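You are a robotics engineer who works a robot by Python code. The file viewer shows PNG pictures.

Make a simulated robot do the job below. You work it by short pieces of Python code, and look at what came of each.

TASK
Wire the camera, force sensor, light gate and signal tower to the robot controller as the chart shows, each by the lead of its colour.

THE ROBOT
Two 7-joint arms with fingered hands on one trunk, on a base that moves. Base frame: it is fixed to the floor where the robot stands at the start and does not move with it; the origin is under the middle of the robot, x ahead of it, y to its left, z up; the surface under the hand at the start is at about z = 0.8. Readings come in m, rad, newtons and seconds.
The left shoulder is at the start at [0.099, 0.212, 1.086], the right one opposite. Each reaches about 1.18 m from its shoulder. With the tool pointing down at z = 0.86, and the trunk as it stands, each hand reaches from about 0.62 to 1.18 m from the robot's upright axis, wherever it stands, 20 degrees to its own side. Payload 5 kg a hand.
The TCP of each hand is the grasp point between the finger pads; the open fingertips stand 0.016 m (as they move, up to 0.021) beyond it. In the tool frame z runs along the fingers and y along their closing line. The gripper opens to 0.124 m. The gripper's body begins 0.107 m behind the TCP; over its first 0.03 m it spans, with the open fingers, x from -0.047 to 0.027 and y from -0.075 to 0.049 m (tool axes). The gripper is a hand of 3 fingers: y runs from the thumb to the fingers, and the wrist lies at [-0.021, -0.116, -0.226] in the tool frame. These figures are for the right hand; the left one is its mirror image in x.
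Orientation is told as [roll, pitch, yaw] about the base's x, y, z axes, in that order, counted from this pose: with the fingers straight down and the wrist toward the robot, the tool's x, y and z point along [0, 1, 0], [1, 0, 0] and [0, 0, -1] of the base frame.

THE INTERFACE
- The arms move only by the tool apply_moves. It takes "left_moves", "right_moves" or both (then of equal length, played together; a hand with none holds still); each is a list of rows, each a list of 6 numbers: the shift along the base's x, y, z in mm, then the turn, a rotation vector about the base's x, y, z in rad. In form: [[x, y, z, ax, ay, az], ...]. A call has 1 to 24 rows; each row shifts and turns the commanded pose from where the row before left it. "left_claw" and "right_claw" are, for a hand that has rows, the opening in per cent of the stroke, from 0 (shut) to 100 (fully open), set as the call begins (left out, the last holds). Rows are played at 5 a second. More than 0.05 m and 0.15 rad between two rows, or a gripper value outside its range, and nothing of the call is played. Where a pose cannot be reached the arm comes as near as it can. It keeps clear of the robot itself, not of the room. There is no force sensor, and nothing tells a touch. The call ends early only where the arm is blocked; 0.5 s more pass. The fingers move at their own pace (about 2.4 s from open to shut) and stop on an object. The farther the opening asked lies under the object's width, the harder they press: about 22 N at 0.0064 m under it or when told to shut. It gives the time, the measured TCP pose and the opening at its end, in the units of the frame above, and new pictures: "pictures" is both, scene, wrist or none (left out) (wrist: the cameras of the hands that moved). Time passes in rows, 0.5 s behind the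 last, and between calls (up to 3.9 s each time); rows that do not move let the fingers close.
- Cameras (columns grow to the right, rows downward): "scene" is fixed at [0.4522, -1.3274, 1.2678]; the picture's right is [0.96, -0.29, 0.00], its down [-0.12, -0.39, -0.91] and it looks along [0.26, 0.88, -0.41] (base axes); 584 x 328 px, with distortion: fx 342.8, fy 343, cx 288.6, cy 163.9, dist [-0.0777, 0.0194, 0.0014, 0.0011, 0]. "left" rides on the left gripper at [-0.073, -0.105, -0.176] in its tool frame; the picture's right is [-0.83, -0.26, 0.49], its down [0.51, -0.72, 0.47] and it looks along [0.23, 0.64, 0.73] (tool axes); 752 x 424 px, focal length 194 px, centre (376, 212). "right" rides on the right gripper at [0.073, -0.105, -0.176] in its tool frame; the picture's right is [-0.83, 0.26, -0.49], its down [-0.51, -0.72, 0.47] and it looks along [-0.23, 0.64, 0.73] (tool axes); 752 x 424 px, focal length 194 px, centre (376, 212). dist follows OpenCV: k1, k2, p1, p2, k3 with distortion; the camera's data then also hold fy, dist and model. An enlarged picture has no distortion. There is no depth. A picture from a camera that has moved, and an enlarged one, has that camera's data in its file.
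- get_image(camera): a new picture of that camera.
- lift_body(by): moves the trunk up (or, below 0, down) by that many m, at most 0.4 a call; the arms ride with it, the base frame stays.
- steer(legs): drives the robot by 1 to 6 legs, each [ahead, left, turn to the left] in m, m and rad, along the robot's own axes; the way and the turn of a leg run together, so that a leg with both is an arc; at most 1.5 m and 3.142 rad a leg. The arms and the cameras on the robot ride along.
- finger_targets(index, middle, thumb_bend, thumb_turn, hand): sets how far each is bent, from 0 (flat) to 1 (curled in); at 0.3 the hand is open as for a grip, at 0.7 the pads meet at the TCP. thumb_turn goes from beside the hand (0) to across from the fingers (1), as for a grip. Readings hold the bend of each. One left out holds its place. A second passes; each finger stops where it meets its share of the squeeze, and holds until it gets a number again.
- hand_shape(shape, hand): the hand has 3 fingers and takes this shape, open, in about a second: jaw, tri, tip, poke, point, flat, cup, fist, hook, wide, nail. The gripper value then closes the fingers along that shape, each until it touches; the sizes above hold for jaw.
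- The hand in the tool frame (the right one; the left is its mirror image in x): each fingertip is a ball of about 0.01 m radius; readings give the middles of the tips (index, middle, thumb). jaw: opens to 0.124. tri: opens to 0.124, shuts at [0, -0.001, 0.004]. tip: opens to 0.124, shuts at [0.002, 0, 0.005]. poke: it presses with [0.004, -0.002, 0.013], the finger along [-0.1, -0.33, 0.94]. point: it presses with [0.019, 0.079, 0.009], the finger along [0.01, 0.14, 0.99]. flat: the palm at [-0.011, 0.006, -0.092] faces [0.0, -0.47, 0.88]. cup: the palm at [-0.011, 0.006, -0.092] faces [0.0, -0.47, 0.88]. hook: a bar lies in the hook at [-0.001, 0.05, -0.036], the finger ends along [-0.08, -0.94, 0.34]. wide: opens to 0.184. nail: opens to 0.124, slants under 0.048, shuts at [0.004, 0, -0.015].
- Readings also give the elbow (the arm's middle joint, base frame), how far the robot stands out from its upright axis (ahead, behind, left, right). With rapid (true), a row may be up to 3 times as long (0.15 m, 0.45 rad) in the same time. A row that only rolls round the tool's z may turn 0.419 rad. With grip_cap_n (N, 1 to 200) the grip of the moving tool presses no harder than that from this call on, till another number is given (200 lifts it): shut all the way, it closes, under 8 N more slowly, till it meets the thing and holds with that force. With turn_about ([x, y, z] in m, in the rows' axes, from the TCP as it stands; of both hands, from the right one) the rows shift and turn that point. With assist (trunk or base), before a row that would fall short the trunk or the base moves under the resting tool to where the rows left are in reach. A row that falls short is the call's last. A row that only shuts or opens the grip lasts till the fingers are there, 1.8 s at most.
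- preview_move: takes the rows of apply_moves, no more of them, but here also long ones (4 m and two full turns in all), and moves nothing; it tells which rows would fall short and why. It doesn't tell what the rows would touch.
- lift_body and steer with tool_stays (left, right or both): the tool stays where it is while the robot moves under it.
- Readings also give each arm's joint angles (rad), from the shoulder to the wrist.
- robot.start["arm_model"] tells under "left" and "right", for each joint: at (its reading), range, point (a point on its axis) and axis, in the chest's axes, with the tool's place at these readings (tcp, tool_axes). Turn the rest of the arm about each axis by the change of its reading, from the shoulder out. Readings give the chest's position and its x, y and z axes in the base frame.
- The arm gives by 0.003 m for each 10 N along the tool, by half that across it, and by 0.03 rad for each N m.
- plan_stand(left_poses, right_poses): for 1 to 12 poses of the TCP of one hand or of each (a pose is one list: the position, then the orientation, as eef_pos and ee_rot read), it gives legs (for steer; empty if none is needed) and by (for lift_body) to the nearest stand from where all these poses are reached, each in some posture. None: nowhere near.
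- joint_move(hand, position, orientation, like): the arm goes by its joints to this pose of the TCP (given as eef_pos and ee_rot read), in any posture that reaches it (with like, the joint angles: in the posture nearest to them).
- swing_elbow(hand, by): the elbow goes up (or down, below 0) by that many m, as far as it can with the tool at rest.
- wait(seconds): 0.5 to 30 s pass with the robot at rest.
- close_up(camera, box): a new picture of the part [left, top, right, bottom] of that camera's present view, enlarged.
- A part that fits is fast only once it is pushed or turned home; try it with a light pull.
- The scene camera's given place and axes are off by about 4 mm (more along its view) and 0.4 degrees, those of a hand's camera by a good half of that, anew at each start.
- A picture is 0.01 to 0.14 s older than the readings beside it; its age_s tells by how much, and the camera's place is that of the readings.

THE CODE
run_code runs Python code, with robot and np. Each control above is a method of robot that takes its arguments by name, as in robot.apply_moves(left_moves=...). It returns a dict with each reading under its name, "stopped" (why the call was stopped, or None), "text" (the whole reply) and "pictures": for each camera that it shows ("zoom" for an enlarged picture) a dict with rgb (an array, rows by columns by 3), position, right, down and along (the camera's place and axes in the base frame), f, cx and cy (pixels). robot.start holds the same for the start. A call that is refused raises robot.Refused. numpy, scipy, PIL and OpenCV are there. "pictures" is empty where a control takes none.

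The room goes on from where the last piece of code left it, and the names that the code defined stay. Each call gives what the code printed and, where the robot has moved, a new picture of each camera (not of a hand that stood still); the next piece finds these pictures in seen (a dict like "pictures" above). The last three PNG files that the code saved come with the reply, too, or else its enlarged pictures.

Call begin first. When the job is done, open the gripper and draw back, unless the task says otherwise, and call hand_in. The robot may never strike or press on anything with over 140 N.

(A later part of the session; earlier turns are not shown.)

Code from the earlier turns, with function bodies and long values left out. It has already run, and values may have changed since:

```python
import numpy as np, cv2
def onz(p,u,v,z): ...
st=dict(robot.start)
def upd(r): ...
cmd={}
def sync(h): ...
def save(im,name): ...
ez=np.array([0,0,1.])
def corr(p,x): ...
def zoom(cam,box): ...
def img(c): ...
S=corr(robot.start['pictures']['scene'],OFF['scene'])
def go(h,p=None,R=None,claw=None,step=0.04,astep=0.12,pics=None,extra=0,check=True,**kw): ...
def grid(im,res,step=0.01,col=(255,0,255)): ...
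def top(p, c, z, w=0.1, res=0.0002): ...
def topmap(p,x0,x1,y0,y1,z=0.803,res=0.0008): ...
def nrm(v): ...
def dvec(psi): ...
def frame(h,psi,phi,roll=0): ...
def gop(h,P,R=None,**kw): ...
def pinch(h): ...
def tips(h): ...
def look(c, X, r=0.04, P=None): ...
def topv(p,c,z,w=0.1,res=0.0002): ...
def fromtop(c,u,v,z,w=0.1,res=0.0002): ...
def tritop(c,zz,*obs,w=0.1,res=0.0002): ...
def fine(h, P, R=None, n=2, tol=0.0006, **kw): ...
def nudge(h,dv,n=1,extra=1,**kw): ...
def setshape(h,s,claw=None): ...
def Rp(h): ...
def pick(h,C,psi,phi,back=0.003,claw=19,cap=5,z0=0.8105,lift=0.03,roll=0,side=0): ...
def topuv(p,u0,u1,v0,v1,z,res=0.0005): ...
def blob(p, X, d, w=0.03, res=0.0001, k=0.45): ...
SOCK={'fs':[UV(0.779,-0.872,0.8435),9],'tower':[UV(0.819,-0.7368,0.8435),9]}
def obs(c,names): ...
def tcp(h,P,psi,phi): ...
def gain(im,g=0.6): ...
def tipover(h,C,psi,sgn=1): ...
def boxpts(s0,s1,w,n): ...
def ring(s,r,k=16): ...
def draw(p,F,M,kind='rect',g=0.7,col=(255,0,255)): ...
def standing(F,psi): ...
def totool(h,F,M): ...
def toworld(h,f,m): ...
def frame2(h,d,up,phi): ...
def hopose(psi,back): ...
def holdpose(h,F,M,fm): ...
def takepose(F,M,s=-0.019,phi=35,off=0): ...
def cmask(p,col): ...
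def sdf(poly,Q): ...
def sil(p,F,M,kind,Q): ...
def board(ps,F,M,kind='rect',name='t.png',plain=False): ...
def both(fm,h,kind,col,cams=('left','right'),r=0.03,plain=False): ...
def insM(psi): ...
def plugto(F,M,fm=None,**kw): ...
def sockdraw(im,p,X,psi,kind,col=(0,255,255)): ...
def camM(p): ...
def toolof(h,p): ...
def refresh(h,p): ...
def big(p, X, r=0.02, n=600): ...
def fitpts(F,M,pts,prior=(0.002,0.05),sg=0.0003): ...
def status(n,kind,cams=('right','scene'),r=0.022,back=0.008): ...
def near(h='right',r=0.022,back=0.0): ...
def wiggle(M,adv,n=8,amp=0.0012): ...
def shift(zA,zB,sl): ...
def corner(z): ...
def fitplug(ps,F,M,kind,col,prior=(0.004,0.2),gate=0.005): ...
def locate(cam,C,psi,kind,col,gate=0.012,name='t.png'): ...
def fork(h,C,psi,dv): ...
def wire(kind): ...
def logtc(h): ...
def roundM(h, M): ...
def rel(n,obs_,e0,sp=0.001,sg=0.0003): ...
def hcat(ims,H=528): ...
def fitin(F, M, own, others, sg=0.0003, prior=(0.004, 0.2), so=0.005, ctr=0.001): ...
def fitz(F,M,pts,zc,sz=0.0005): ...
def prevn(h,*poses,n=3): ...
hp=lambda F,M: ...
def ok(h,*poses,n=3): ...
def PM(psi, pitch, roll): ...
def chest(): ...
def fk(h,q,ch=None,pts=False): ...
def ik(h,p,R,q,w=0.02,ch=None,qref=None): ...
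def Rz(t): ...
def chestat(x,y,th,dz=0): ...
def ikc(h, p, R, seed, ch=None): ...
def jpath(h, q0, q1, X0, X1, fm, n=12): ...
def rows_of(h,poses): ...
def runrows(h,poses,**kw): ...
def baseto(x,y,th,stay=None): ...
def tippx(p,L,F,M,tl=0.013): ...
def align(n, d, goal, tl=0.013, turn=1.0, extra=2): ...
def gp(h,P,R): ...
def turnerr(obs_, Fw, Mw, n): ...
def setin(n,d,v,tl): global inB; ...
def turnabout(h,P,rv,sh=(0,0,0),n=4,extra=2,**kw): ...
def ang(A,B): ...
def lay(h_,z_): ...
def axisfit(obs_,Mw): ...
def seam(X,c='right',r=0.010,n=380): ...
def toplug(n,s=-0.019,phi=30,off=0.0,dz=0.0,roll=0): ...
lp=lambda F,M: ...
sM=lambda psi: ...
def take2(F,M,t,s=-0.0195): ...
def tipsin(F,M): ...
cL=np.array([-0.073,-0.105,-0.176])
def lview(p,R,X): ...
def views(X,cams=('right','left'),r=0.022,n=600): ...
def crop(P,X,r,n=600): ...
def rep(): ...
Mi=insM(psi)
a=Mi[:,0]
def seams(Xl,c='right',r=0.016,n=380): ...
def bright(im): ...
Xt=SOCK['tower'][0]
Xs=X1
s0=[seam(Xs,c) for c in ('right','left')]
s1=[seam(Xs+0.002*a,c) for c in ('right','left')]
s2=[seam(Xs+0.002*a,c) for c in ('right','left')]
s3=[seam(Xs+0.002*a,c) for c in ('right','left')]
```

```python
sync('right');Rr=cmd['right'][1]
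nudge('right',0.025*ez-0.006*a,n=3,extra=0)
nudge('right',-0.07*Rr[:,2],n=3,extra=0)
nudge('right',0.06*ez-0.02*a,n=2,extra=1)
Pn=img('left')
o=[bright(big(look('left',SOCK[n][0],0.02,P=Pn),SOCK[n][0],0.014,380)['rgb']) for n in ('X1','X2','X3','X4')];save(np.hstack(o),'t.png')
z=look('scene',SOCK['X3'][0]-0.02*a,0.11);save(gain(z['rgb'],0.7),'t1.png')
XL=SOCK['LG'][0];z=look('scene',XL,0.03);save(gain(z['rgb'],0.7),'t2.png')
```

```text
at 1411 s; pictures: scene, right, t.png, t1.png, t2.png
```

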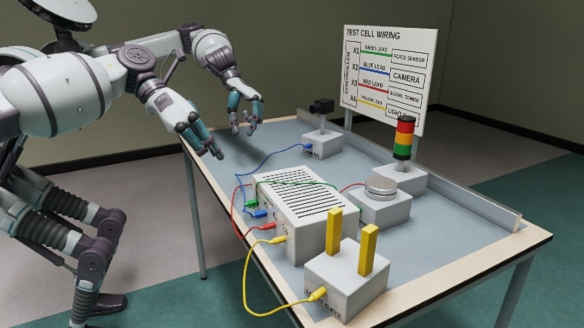

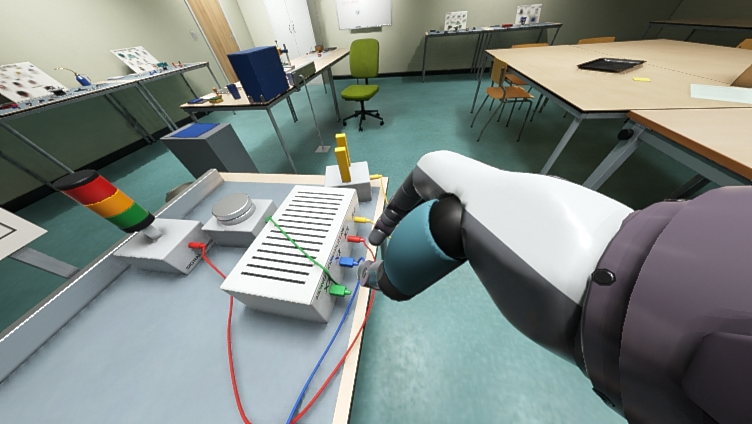

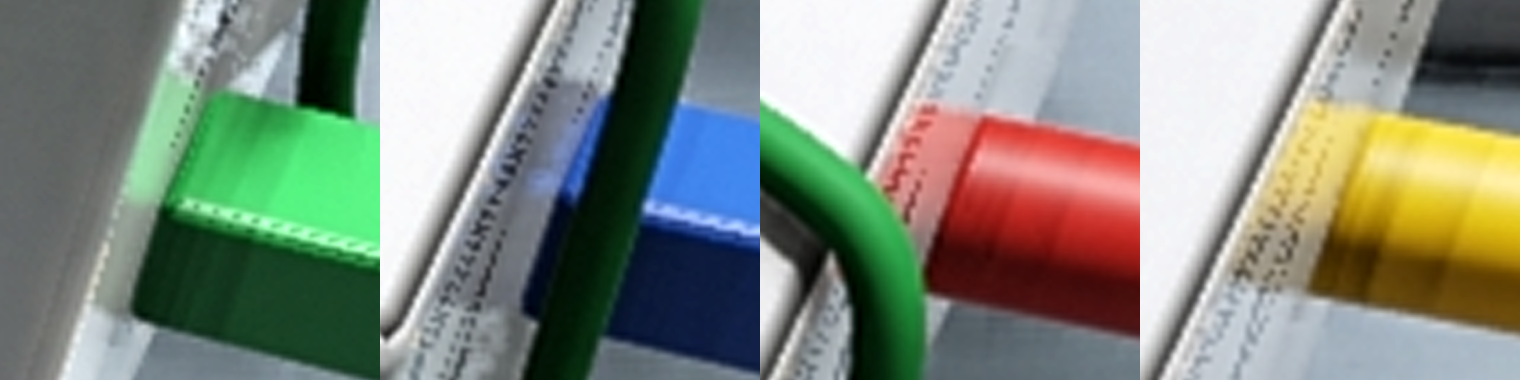

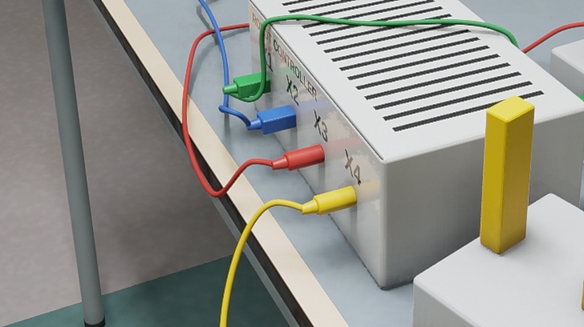

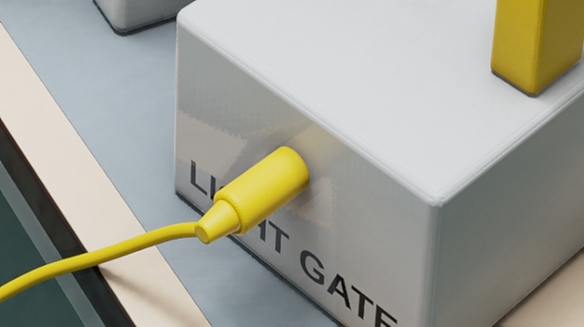

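```python
XC,psiC=SOCK['CAM'];aC=dvec(psiC);XC2=XC+0.005*aC
sync('left');pl,Rl=cmd['left']
Rv=frame('left',-120,10,40);pv=XC2+0.30*dvec(121)+0.21*ez-Rv@cL;print(pv)
w=[(pl+np.array([0.02,0.10,0.12]),Rl),(np.array([0.80,-0.06,1.04]),Rv),(pv,Rv)]
print(ok('left',*w))
for k in w: go('left',*k)
nudge('left',(0,0,0))
Pn=img('left');print((Pn['position']-XC2)@insM(psiC))
o=[bright(big(look('left',XC2,0.02,P=Pn),XC2,0.014,500)['rgb']),bright(big(look('left',Xt,0.02,P=Pn),Xt,0.02,500)['rgb'])];save(np.hstack(o),'t.png')
```

```text
[ 0.8947 -0.0697  0.9894]
(True, 'every row is in reach')
  track err mm [ 0.1 -2.9 -1.5] deg [-0.1 -0.1  0.2]
  track err mm [-3.5 -0.6 -1.8] deg [-0.1 -0.1  0.2]
[-0.0184 -0.2979 -0.2066]
at 1417 s; pictures: scene, left, t.png
```

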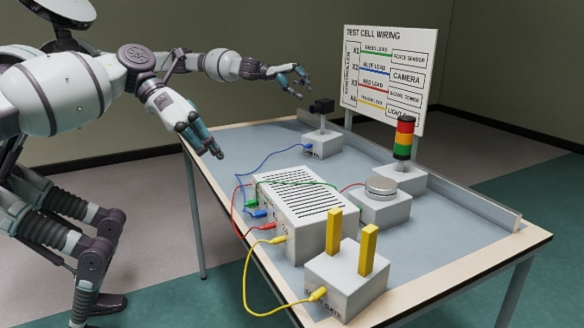

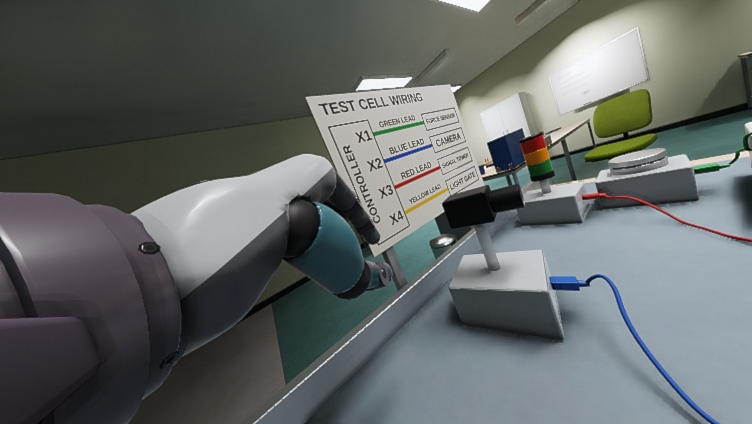

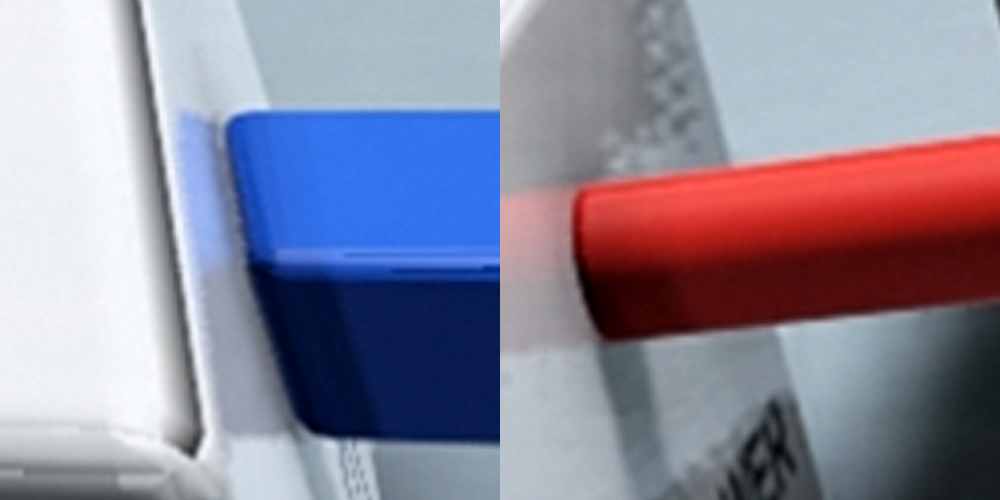

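```python
sync('left');pl,Rl=cmd['left']
w=[(np.array([0.78,-0.02,1.06]),Rv),(np.array([0.60,0.10,1.10]),frame('left',-110,15,10))]
print(ok('left',*w))
go('left',*w[0]);go('left',*w[1])
sync('right');p,R=cmd['right']
w=(np.array([0.50,-0.56,1.08]),R);print(p,ok('right',w));go('right',*w)
nudge('left',(0,0,0),extra=6,left_claw=100);nudge('right',(0,0,0),extra=6,right_claw=100)
upd(robot.wait(seconds=5))
N=img('scene')
def up(P,box,s=4): 
    im=P['rgb'][box[1]:box[3],box[0]:box[2]];return cv2.resize(np.ascontiguousarray(im),None,fx=s,fy=s,interpolation=cv2.INTER_CUBIC)
box=(210,85,450,328);A,B=up(S,box,3),up(N,box,3)
save(np.hstack([A,B]),'t.png');save(((A.astype(int)+B)//2).astype(np.uint8),'t2.png')
print(st['left_gripper_width'],st['right_gripper_width'],st['left_eef_pos'],st['right_eef_pos'])
```

```text
(True, 'every row is in reach')
[ 0.499  -0.6032  0.9913] (True, 'every row is in reach')
  track err mm [ 0.  -5.6 -0.3] deg [-0.   0.1 -0. ]
0.1164 0.1175 [0.6025, 0.0993, 1.1023] [0.4992, -0.5642, 1.0799]
at 1441 s; pictures: scene, right, left, t.png, t2.png
```

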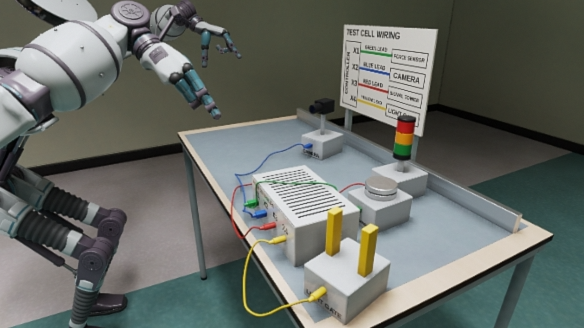

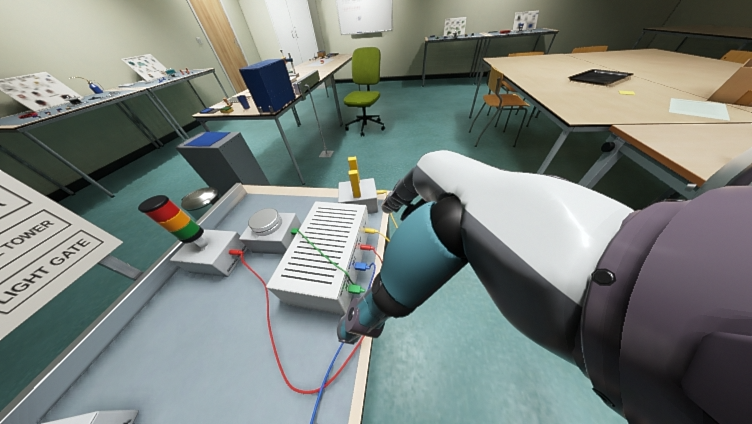

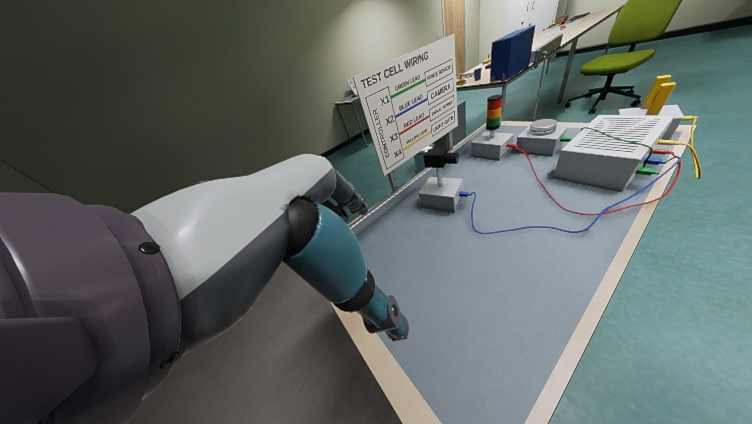

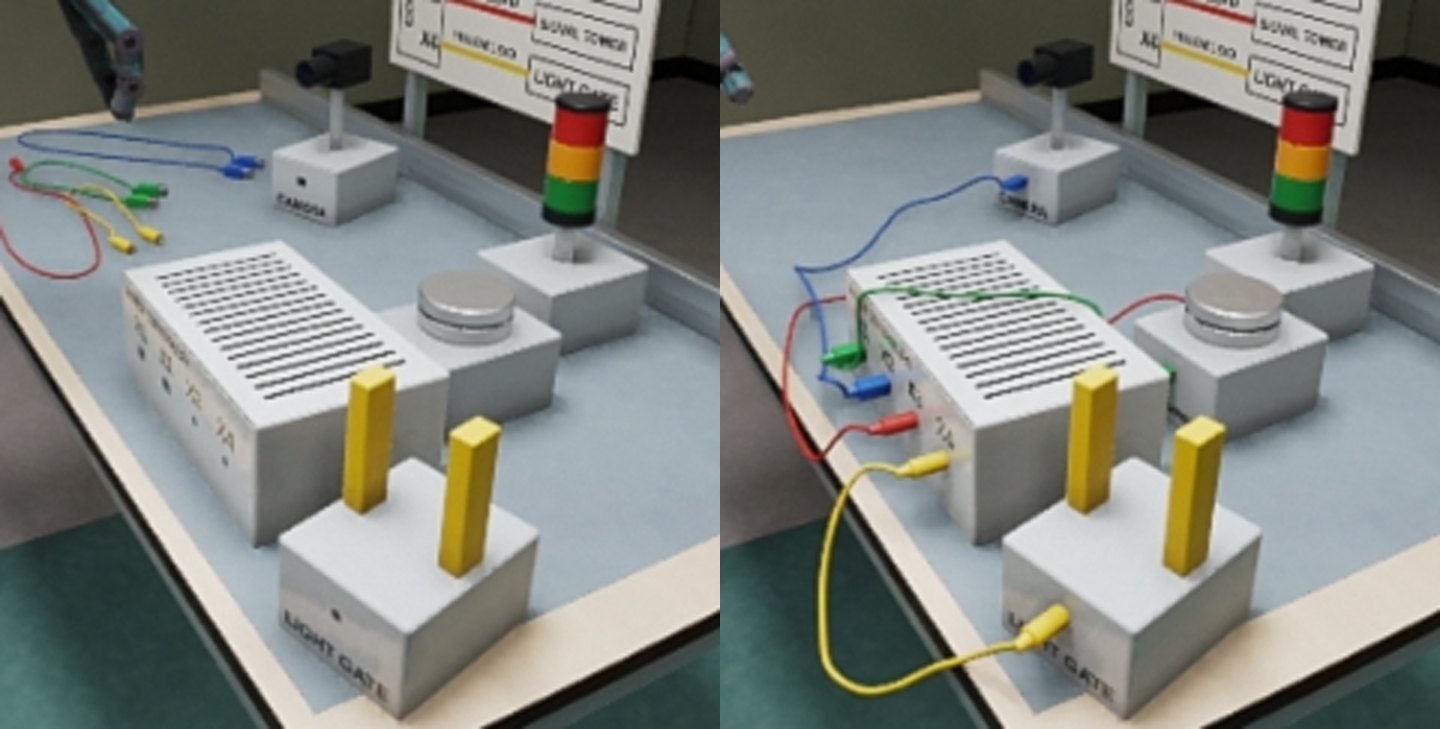

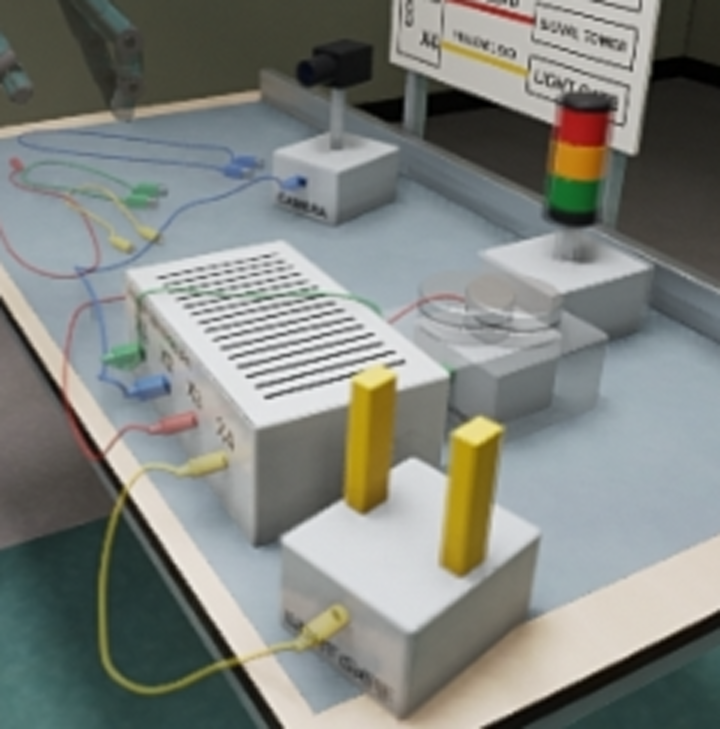

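```python
def w3(P,u,v,z): return onz(P,210+(u+0.5)/3-0.5,85+(v+0.5)/3-0.5,z)
for n,p0,p1,z in (('sensor disc',(467,290),(512,292),0.90),('sensor corner',(560,337),(607,338),0.868),('tower',(582,101),(590,100),1.03),('camera',(397,146),(400,146),0.868),('controller',(257,428),(257,428),0.90),('controller b',(282,241),(286,240),0.90),('gate',(538,533),(541,532),0.868)):
    print(n,(np.linalg.norm(w3(S,*p0,z)-w3(N,*p1,z))*1000).round(0),'mm')
z=zoom('scene',[330,15,450,140]);save(z['rgb'],'t.png')
z=look('left',np.array([0.80,-0.62,0.85]),0.26);save(gain(z['rgb'],0.8),'t2.png')
```

```text
sensor disc 35.0 mm
sensor corner 37.0 mm
tower 8.0 mm
camera 4.0 mm
controller 0.0 mm
controller b 4.0 mm
gate 2.0 mm
at 1443 s; pictures: t.png, t2.png
```

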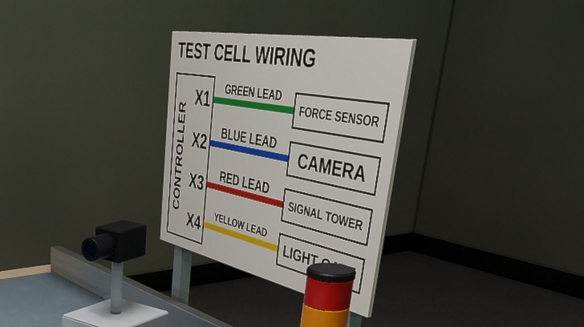

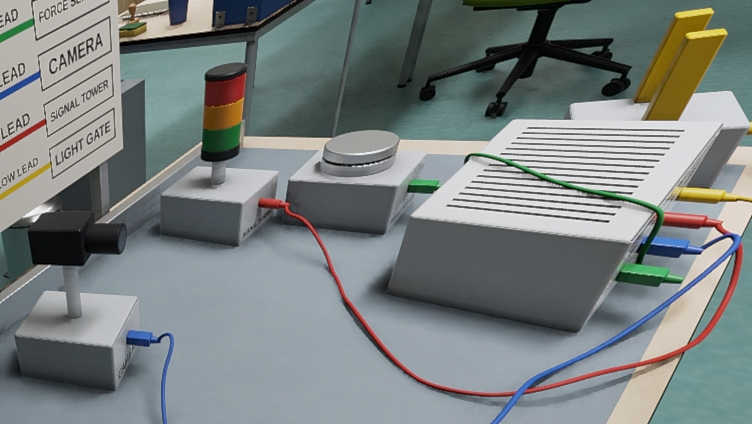

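Request:
hand_in()

```text
Handed in.
```

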